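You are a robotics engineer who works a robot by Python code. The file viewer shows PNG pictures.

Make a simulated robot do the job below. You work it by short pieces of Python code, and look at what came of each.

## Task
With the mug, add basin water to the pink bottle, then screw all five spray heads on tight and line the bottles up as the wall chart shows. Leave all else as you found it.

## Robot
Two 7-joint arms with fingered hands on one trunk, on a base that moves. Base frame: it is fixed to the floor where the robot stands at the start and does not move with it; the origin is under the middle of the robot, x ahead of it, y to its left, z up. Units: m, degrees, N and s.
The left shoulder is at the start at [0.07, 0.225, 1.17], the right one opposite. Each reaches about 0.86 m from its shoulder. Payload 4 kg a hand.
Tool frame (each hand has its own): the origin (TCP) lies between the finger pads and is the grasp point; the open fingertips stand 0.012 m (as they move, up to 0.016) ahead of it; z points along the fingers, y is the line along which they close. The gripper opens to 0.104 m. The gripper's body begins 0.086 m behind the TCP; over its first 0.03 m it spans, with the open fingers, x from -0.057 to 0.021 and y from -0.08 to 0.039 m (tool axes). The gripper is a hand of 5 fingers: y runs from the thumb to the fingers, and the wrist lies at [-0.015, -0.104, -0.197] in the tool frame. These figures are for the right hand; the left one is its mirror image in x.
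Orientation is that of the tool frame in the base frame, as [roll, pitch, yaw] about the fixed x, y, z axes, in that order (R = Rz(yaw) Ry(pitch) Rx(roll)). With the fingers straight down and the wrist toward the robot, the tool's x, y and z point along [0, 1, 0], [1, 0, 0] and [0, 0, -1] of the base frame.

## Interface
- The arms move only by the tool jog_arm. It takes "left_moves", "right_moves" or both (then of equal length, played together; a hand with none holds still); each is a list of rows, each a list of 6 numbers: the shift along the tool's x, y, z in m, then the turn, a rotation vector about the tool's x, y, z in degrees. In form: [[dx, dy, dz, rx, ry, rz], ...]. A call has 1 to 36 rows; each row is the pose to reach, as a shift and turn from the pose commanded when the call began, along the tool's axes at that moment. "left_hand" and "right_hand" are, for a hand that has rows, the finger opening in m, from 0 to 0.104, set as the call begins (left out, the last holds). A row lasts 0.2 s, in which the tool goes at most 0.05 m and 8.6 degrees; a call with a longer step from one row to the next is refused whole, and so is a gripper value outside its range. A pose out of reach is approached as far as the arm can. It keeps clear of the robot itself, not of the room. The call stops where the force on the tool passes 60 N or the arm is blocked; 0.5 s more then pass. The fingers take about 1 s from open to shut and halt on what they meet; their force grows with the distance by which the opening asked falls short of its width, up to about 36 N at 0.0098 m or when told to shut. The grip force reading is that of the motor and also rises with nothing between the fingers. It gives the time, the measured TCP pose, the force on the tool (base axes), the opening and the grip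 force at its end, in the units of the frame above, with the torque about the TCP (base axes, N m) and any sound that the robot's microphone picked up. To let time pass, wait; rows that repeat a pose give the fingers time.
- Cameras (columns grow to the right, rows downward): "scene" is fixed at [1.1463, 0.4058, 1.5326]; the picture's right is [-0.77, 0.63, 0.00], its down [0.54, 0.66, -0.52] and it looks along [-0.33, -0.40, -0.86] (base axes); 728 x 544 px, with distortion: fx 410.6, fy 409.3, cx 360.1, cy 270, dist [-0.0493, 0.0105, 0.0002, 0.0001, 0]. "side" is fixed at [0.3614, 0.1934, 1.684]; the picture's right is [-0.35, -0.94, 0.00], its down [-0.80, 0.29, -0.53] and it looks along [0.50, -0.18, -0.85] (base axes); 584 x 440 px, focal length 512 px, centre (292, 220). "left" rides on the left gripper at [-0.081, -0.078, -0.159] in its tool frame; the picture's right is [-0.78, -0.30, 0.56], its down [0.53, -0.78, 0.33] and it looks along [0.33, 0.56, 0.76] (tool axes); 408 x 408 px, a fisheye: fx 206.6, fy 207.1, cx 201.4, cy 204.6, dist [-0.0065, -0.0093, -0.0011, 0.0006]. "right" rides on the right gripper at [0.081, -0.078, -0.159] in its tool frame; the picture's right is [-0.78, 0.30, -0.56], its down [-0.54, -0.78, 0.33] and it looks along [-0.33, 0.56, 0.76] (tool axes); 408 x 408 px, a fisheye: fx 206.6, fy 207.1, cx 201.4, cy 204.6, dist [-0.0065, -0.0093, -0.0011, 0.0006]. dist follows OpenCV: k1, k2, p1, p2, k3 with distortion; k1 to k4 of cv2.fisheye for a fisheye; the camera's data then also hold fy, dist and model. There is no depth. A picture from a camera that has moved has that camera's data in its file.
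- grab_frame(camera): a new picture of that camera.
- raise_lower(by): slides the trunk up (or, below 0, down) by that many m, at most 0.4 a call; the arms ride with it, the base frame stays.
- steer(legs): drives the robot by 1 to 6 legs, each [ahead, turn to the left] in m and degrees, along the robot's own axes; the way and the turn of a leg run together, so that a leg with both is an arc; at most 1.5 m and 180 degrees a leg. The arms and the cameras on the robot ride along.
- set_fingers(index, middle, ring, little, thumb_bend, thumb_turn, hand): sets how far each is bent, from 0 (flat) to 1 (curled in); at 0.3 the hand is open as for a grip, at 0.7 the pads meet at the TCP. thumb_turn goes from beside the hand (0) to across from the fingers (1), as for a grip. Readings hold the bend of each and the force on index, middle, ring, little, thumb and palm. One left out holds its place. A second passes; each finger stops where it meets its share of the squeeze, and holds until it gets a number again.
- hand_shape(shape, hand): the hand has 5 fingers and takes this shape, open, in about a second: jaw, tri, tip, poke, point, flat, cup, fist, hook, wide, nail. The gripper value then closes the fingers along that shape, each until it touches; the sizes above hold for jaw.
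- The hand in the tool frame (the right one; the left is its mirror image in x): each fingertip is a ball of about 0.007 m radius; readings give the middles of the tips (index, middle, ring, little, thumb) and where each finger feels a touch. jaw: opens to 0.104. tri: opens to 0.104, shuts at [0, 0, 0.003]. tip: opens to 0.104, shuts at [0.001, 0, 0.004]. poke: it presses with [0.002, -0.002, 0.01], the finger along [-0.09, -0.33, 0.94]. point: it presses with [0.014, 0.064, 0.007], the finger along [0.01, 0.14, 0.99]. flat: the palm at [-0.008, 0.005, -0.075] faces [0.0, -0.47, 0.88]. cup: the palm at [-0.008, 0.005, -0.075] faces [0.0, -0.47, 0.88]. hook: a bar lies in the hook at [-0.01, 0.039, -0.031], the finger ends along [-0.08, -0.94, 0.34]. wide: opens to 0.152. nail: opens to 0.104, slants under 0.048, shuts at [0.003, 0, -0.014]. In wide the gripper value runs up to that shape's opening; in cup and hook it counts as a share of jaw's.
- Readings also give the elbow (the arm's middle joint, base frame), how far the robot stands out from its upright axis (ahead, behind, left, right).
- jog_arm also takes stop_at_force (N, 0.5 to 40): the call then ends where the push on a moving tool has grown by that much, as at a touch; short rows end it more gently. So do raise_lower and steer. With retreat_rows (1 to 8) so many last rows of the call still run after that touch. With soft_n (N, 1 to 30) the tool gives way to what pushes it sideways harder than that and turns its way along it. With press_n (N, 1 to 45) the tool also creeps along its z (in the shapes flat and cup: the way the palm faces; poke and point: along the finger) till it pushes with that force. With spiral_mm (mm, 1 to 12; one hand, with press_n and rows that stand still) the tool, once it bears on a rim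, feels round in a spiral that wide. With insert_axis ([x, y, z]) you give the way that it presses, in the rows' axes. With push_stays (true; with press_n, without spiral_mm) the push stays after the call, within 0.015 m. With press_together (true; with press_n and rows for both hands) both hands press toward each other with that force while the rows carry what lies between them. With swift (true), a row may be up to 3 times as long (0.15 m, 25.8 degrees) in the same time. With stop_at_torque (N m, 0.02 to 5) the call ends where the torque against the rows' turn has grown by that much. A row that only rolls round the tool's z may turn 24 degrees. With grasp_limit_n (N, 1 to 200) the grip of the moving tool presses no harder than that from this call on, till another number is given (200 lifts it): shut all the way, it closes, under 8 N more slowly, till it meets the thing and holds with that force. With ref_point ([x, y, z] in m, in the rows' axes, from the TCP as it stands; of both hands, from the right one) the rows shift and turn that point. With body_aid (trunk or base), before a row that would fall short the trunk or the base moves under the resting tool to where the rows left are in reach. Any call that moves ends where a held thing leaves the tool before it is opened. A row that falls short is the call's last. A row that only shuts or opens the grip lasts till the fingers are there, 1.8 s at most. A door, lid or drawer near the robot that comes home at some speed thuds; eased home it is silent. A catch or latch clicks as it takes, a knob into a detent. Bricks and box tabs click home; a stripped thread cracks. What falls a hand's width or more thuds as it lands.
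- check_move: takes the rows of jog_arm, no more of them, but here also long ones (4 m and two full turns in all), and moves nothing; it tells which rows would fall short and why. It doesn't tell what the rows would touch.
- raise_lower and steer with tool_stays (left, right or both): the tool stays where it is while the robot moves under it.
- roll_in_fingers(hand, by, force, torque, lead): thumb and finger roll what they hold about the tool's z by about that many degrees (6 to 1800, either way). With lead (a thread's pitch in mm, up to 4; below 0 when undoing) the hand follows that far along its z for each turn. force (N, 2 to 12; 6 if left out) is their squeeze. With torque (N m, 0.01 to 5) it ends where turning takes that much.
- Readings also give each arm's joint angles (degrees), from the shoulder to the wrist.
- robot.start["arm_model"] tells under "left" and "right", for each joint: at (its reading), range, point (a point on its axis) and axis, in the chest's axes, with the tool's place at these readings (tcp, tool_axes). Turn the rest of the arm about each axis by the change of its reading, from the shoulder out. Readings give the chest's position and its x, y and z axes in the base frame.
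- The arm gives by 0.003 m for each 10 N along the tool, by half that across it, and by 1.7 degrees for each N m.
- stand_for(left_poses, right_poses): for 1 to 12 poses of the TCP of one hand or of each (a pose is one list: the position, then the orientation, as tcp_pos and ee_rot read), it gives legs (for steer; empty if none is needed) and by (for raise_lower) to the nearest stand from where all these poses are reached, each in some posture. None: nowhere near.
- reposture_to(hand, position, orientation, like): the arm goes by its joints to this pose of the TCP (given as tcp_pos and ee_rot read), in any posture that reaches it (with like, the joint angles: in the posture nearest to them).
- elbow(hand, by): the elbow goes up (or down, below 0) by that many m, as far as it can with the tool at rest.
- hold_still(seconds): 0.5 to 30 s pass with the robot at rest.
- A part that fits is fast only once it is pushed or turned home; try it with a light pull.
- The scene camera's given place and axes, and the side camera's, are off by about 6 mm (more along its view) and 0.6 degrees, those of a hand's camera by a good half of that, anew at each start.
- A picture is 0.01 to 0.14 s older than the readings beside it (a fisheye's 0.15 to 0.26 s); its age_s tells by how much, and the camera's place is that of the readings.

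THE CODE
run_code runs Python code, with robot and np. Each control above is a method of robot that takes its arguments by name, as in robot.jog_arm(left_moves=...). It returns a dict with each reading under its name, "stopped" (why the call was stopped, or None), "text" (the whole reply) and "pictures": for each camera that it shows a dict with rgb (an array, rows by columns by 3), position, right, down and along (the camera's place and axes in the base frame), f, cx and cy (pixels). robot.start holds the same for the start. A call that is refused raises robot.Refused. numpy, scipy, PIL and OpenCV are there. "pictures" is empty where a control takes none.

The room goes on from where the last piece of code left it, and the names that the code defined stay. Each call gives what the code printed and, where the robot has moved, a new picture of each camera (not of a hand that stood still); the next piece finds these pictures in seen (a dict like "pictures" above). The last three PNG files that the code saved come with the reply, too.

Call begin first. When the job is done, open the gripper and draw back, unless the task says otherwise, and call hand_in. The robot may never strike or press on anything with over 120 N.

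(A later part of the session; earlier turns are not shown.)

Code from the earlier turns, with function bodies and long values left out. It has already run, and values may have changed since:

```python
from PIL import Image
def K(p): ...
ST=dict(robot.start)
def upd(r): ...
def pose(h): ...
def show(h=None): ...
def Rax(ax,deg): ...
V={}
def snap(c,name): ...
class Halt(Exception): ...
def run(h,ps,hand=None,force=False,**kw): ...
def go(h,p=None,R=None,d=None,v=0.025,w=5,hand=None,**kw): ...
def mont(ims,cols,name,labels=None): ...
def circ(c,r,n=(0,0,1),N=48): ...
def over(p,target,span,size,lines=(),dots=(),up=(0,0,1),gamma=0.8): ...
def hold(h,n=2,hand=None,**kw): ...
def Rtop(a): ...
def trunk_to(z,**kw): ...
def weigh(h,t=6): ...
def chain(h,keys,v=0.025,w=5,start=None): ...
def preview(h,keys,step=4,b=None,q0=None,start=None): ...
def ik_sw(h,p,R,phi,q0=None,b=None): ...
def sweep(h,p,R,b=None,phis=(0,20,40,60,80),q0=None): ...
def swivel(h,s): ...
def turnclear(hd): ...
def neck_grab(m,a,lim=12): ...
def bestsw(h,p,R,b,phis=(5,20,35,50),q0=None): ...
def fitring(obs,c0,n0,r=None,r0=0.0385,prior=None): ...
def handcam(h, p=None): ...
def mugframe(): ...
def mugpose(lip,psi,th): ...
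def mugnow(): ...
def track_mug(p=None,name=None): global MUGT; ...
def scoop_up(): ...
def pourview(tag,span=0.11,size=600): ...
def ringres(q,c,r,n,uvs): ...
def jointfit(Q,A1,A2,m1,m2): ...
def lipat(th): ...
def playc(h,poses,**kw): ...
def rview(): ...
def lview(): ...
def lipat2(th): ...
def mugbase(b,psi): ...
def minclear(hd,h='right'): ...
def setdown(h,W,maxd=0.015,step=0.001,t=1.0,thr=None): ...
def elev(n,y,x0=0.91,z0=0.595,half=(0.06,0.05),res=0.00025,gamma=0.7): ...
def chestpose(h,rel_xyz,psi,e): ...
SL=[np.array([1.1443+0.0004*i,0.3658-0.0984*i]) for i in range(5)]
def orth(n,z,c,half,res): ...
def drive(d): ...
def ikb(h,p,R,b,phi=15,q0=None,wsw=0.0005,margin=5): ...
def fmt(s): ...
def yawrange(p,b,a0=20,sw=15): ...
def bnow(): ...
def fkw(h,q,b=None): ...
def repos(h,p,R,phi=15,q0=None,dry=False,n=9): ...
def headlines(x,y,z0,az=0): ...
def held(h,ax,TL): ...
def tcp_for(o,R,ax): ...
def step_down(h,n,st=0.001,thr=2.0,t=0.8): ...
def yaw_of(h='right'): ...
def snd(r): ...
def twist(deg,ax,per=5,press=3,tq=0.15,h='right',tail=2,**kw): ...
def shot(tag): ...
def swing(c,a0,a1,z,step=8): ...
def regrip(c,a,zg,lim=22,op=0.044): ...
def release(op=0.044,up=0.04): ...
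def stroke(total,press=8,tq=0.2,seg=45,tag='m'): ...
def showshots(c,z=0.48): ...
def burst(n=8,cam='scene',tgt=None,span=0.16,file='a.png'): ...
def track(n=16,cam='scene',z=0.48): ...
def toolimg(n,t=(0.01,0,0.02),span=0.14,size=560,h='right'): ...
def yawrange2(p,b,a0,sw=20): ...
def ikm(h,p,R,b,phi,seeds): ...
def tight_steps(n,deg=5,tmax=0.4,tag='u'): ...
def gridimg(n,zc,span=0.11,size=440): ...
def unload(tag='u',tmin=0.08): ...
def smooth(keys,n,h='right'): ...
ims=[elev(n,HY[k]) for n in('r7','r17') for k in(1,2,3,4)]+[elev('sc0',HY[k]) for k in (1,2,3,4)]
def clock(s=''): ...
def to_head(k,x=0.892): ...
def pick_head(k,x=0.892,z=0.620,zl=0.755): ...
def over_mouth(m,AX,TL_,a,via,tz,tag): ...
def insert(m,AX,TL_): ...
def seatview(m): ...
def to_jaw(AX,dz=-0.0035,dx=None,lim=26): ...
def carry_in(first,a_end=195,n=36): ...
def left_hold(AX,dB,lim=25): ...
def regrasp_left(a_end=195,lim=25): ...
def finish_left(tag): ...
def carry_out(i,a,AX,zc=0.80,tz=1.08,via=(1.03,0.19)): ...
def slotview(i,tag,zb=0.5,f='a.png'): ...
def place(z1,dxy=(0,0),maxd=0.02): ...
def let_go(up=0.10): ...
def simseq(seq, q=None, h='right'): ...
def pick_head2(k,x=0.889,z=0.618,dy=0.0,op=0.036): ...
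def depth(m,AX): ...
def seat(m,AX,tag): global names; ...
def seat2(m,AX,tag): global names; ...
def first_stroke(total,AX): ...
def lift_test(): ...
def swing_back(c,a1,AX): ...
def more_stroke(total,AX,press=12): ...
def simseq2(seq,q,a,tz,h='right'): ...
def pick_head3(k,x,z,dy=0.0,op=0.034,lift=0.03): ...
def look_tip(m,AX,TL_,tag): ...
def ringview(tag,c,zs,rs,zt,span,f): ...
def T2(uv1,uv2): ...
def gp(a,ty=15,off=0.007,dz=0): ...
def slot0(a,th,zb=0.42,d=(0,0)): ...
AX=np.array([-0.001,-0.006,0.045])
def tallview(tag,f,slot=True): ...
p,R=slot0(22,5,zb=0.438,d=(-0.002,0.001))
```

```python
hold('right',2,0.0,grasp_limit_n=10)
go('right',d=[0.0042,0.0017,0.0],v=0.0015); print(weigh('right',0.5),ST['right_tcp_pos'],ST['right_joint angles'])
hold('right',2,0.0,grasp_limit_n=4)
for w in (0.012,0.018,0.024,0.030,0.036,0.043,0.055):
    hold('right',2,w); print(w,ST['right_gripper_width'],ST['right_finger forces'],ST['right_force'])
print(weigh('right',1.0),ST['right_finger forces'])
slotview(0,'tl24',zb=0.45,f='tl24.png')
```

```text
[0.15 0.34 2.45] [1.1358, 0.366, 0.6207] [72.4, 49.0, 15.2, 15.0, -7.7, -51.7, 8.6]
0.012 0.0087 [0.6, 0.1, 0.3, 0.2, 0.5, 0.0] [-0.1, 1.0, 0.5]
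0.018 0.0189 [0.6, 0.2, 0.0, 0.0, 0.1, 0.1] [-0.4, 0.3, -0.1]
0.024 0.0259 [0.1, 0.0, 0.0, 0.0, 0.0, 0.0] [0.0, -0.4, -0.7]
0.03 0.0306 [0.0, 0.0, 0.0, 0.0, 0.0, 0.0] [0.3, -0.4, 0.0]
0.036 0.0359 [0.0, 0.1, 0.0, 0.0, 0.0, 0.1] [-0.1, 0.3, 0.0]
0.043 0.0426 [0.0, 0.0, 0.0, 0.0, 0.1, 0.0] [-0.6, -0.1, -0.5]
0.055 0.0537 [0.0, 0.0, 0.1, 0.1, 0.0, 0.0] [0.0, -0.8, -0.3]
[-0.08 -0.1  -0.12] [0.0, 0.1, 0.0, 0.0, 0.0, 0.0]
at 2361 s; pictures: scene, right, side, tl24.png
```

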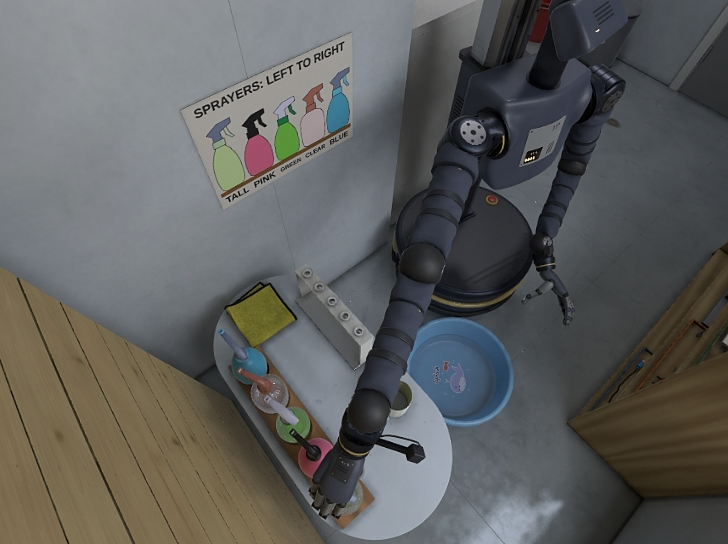

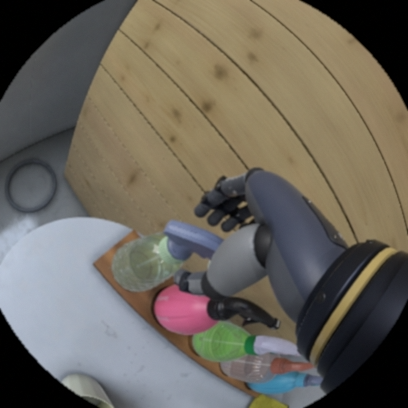

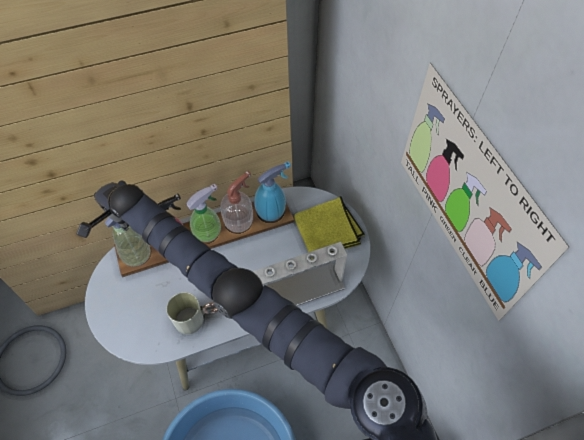

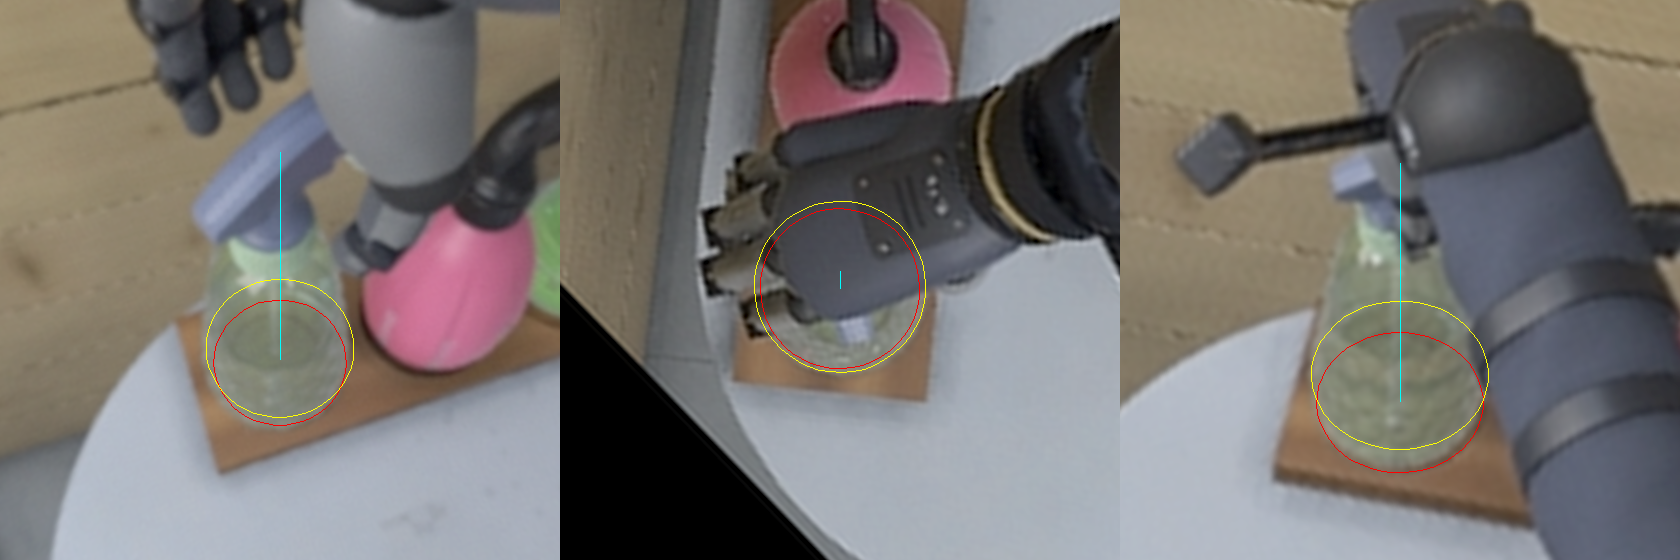

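```python
r=upd(robot.raise_lower(by=0.04,stop_at_force=2.5)); print(r['stopped'])
if r['stopped']: raise Halt('touch')
trunk_to(1.0)
run('right',smooth([([1.0,0.31,0.77],Rtop(22))],10)); snap('right','fin0')
trunk_to(1.19)
run('right',smooth([([0.80,0.37,0.85],Rtop(55)),([0.60,0.42,0.85],Rtop(95))],24)); show('right')
slotview(0,'fin1',zb=0.45,f='fin1.png')
L=[circ([s[0],s[1],0.425],0.041) for s in SL]+[[[s[0],s[1],0.425],[s[0],s[1],0.64]] for s in SL]
mont([over(n,[1.145,0.169,0.52],0.56,840,L)['img'] for n in('fin1s','fin1d')],2,'fin2.png')
```

```text
None
right pos [0.601, 0.4213, 0.8508] rot [-179.8, 0.0, -175.0] F [-0.9, 0.6, -0.1] M [-0.01, -0.02, 0.04] w 0.0537 gf 0.0 
   q [11.7, 14.0, 7.3, 113.3, 24.9, -90.4, -13.2] elbow [0.5684, 0.0625, 0.8822] ff [0.1, 0.0, 0.0, 0.0, 0.0, 0.1]
t 2380.6 base [0.2389, -0.033, 79.8] chest [0.2377, -0.035, 1.1903] out [0.583, 0.27, 0.395, 0.367] stopped None
at 2381 s; pictures: scene, right, left, side, fin1.png, fin2.png
```

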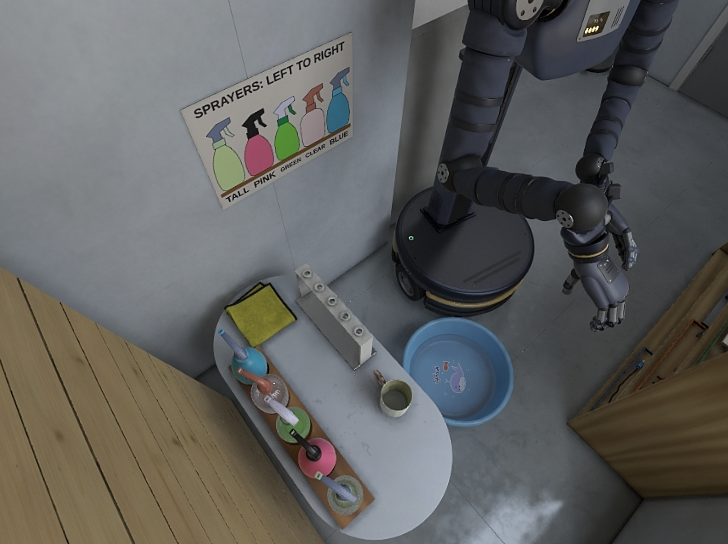

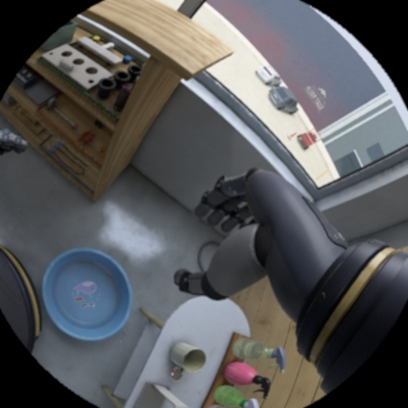

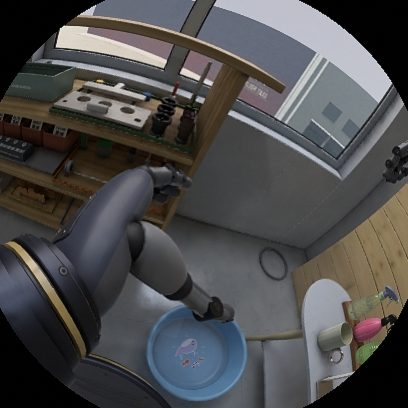

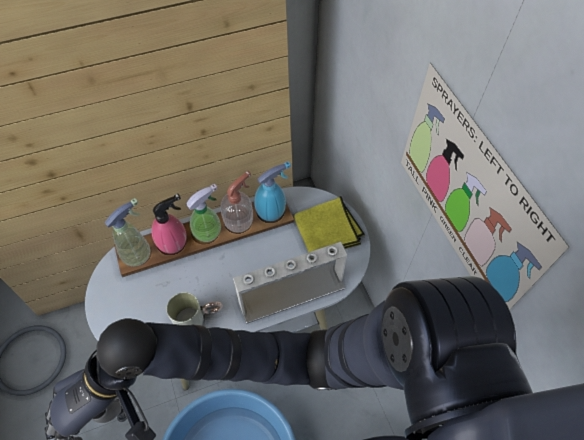

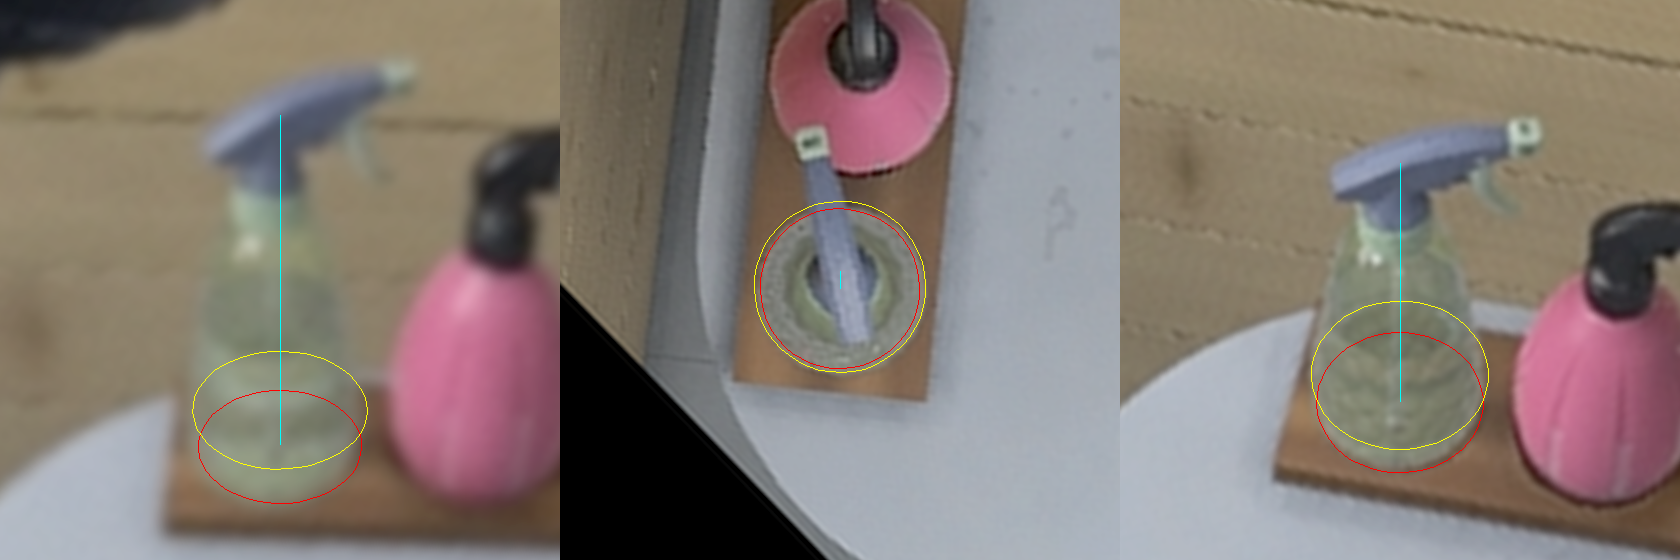

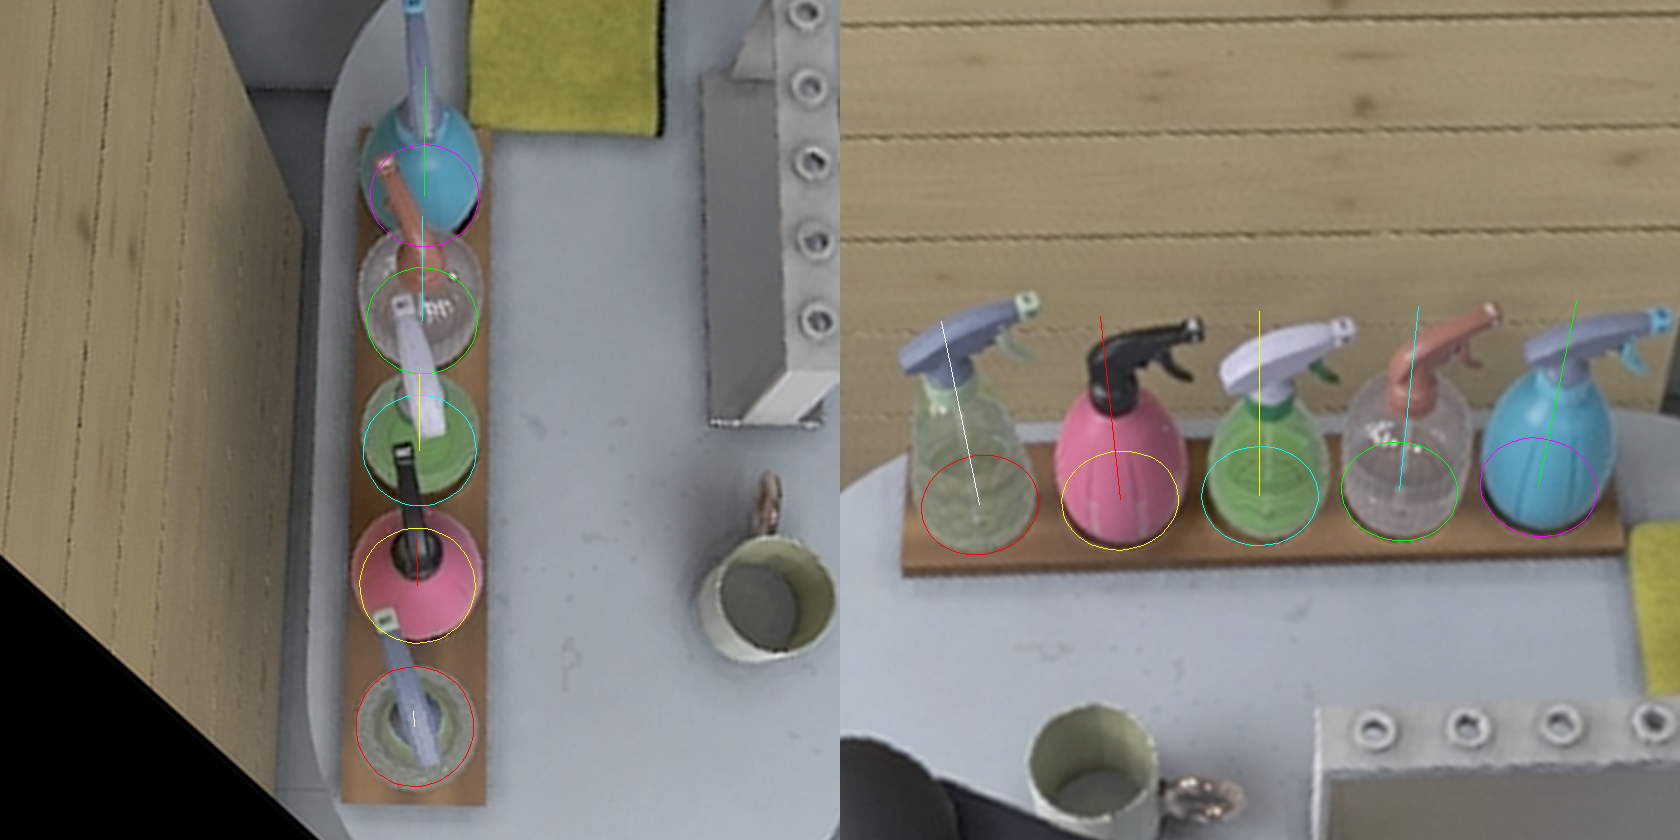

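```python
hold('right',3,0.104); r=upd(robot.hold_still(seconds=3)); print(r['stopped'],snd(r),ST['right_finger forces'],ST['left_finger forces'])
s1=robot.grab_frame(camera='scene')['pictures']['scene']['rgb']; d1=robot.grab_frame(camera='side')['pictures']['side']['rgb']
s0=robot.start['pictures']['scene']['rgb']; d0=robot.start['pictures']['side']['rgb']
def cr(a,box,sz): return np.array(Image.fromarray(np.asarray(a).astype(np.uint8)).crop(box).resize(sz,Image.LANCZOS))
top=np.hstack([cr(s0,(190,240,540,544),(805,700)),cr(s1,(190,240,540,544),(805,700))])
bot=np.hstack([cr(d0,(70,50,580,350),(805,474)),cr(d1,(70,50,580,350),(805,474))])
Image.fromarray(np.vstack([top,bot])).save('fin3.png'); clock()
```

```text
None {} [0.1, 0.0, 0.0, 0.0, 0.0, 0.0] [0.0, 0.0, 0.0, 0.0, 0.0, 0.0]
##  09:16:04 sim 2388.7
at 2389 s; pictures: scene, right, side, fin3.png
```

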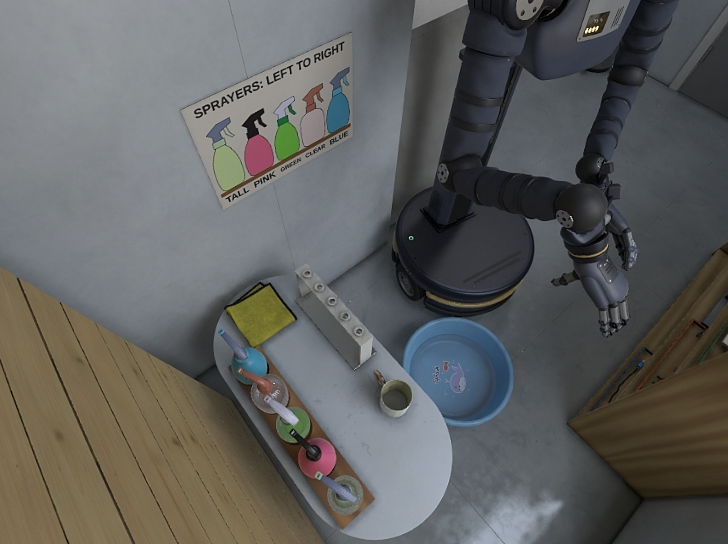

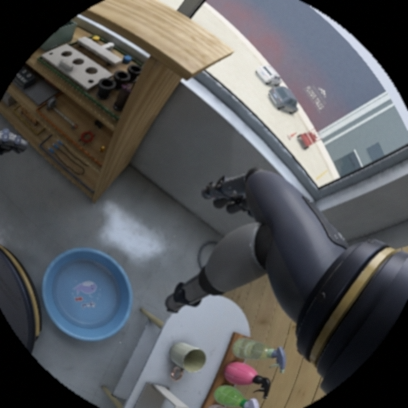

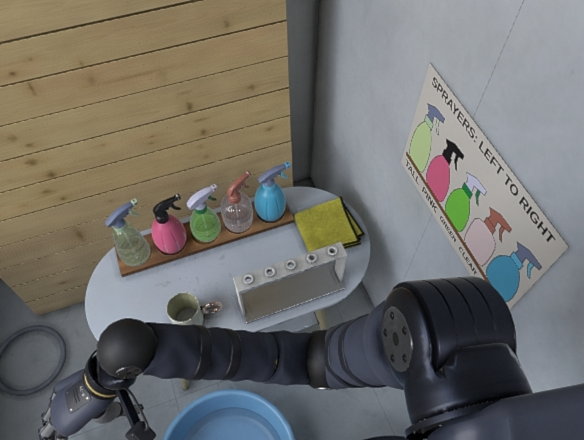

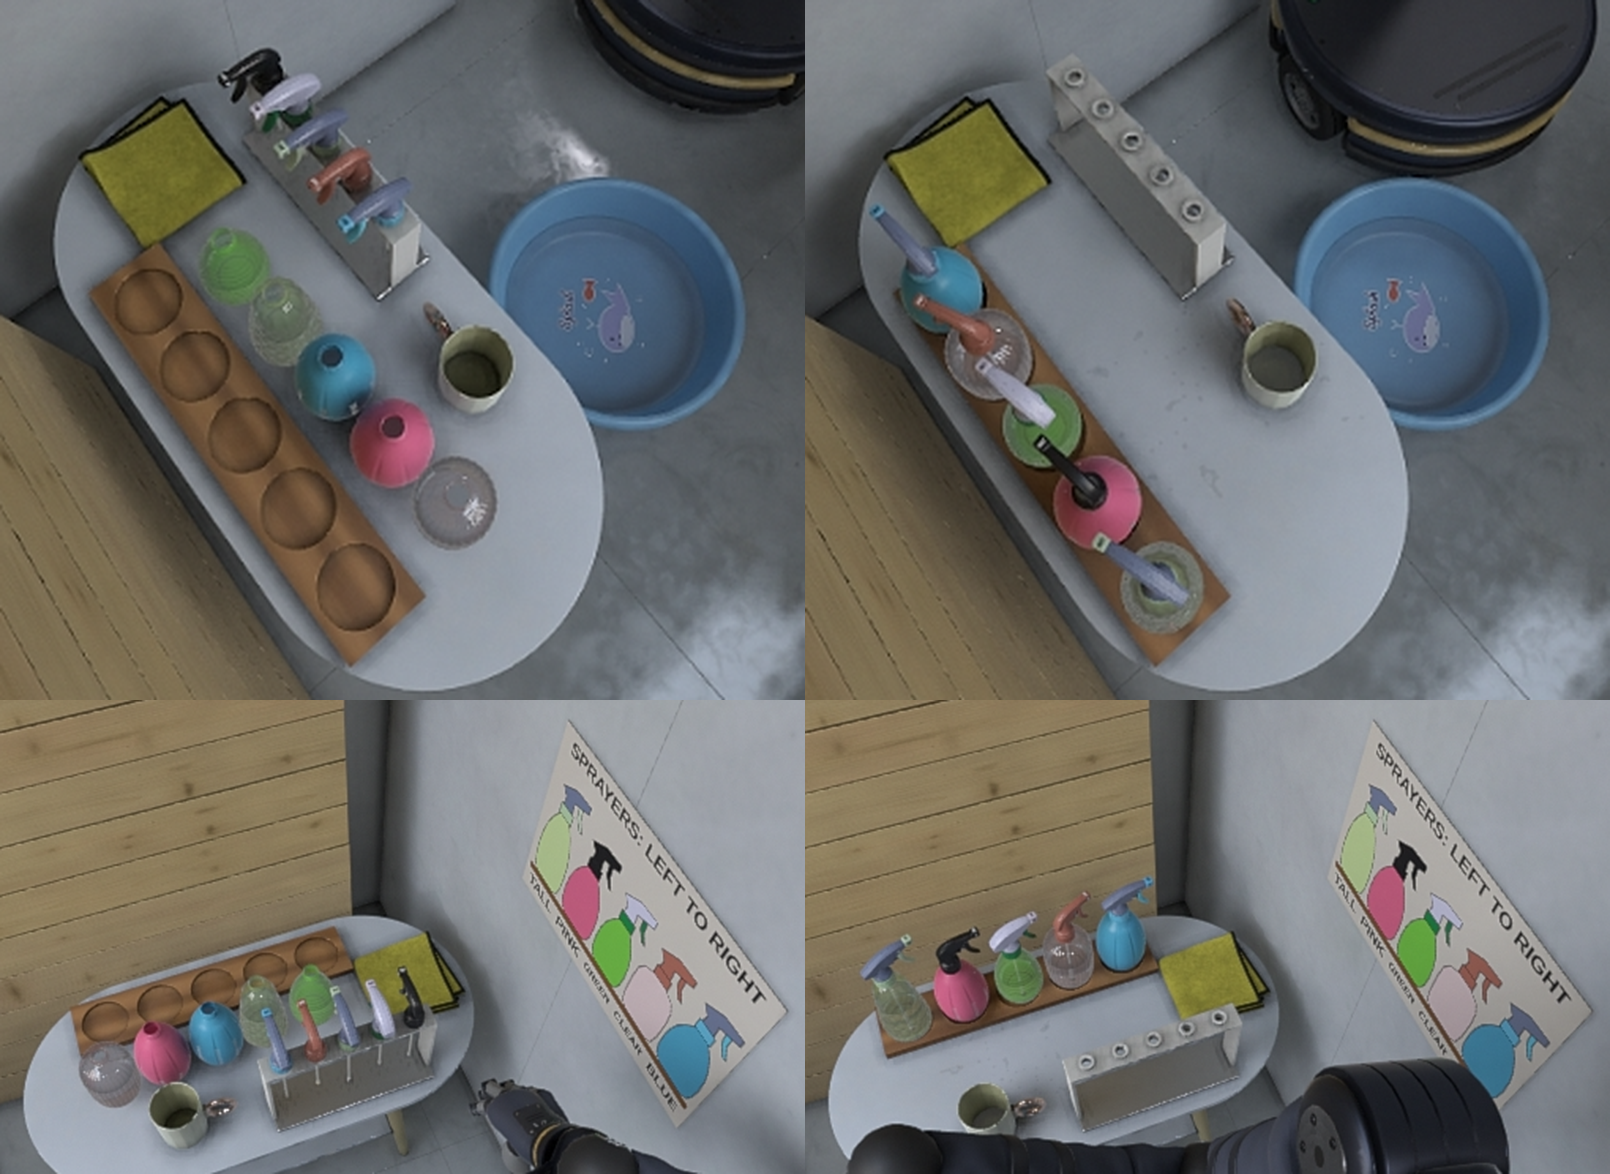

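```python
mc=np.array([0.908,0.279])
L=[circ([mc[0],mc[1],0.507],0.0385),circ([mc[0],mc[1],0.416],0.034),circ([mc[0],mc[1],0.426],0.035),circ([mc[0],mc[1],0.44],0.036)]
V['st0s']=robot.start['pictures']['scene']
ims=[over(n,[mc[0],mc[1],0.46],0.13,440,gamma=0.6)['img'] for n in('st0s','fin1s','pk7'+'1','pk13')]+[over(n,[mc[0],mc[1],0.46],0.13,440,L,gamma=0.6)['img'] for n in('st0s','fin1s','pk71','pk13')]
mont(ims,4,'fin4.png')
```

```text
Traceback (most recent call last):
  File "code227", line 4, in <module>
    ims=[over(n,[mc[0],mc[1],0.46],0.13,440,gamma=0.6)['img'] for n in('st0s','fin1s','pk7'+'1','pk13')]+[over(n,[mc[0],mc[1],0.46],0.13,440,L,gamma=0.6)['img'] for n in('st0s','fin1s','pk71','pk13')]
         ~~~~^^^^^^^^^^^^^^^^^^^^^^^^^^^^^^^^^^^^^^^^^
  File "code21", line 7, in over
    q=virt(cal(p),target,span,size,up=up,gamma=gamma); im=Image.fromarray(q['rgb']); d=ImageDraw.Draw(im)
           ~~~^^^
  File "code19", line 17, in cal
    x=CAL[c or p['cam']] if x is None else x
               ~^^^^^^^
KeyError: 'cam'
at 2389 s; pictures: none, as the robot has not moved
```

```python
V['st0s']=dict(robot.start['pictures']['scene'],cam='scene')
ns=('st0s','fin1s','pk71','pk13')
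ims=[over(n,[mc[0],mc[1],0.46],0.13,440,gamma=0.6)['img'] for n in ns]+[over(n,[mc[0],mc[1],0.46],0.13,440,L,gamma=0.6)['img'] for n in ns]
mont(ims,4,'fin4.png')
```

```text
at 2389 s; pictures: fin4.png
```

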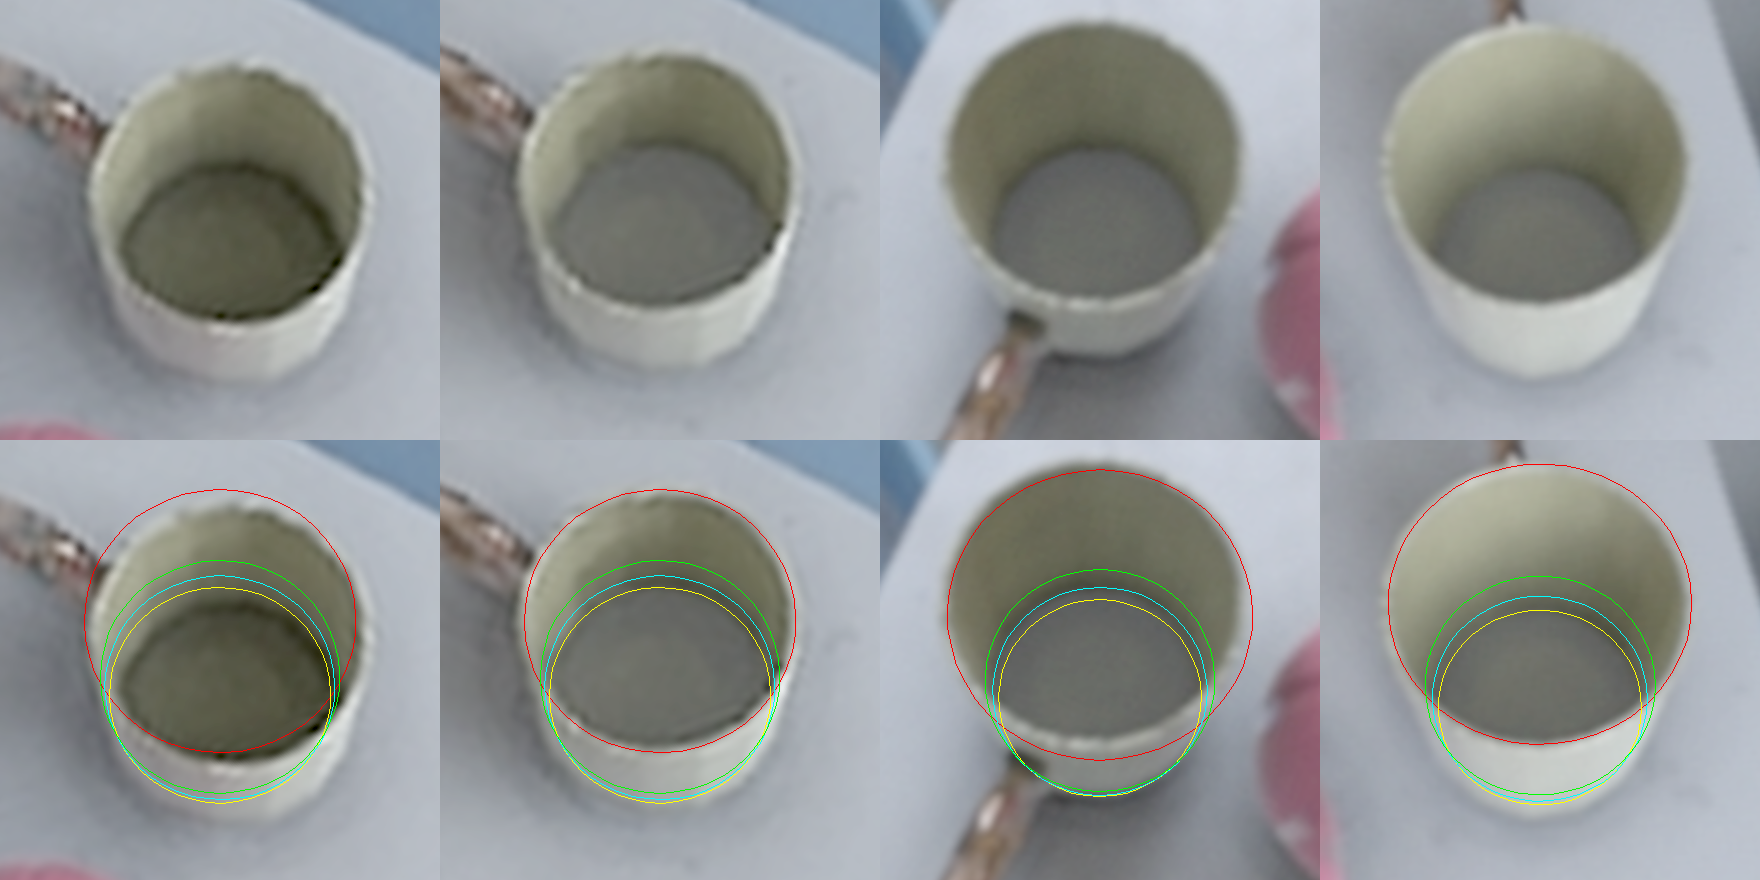

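Request:
hand_in()

```text
Handed in.
```

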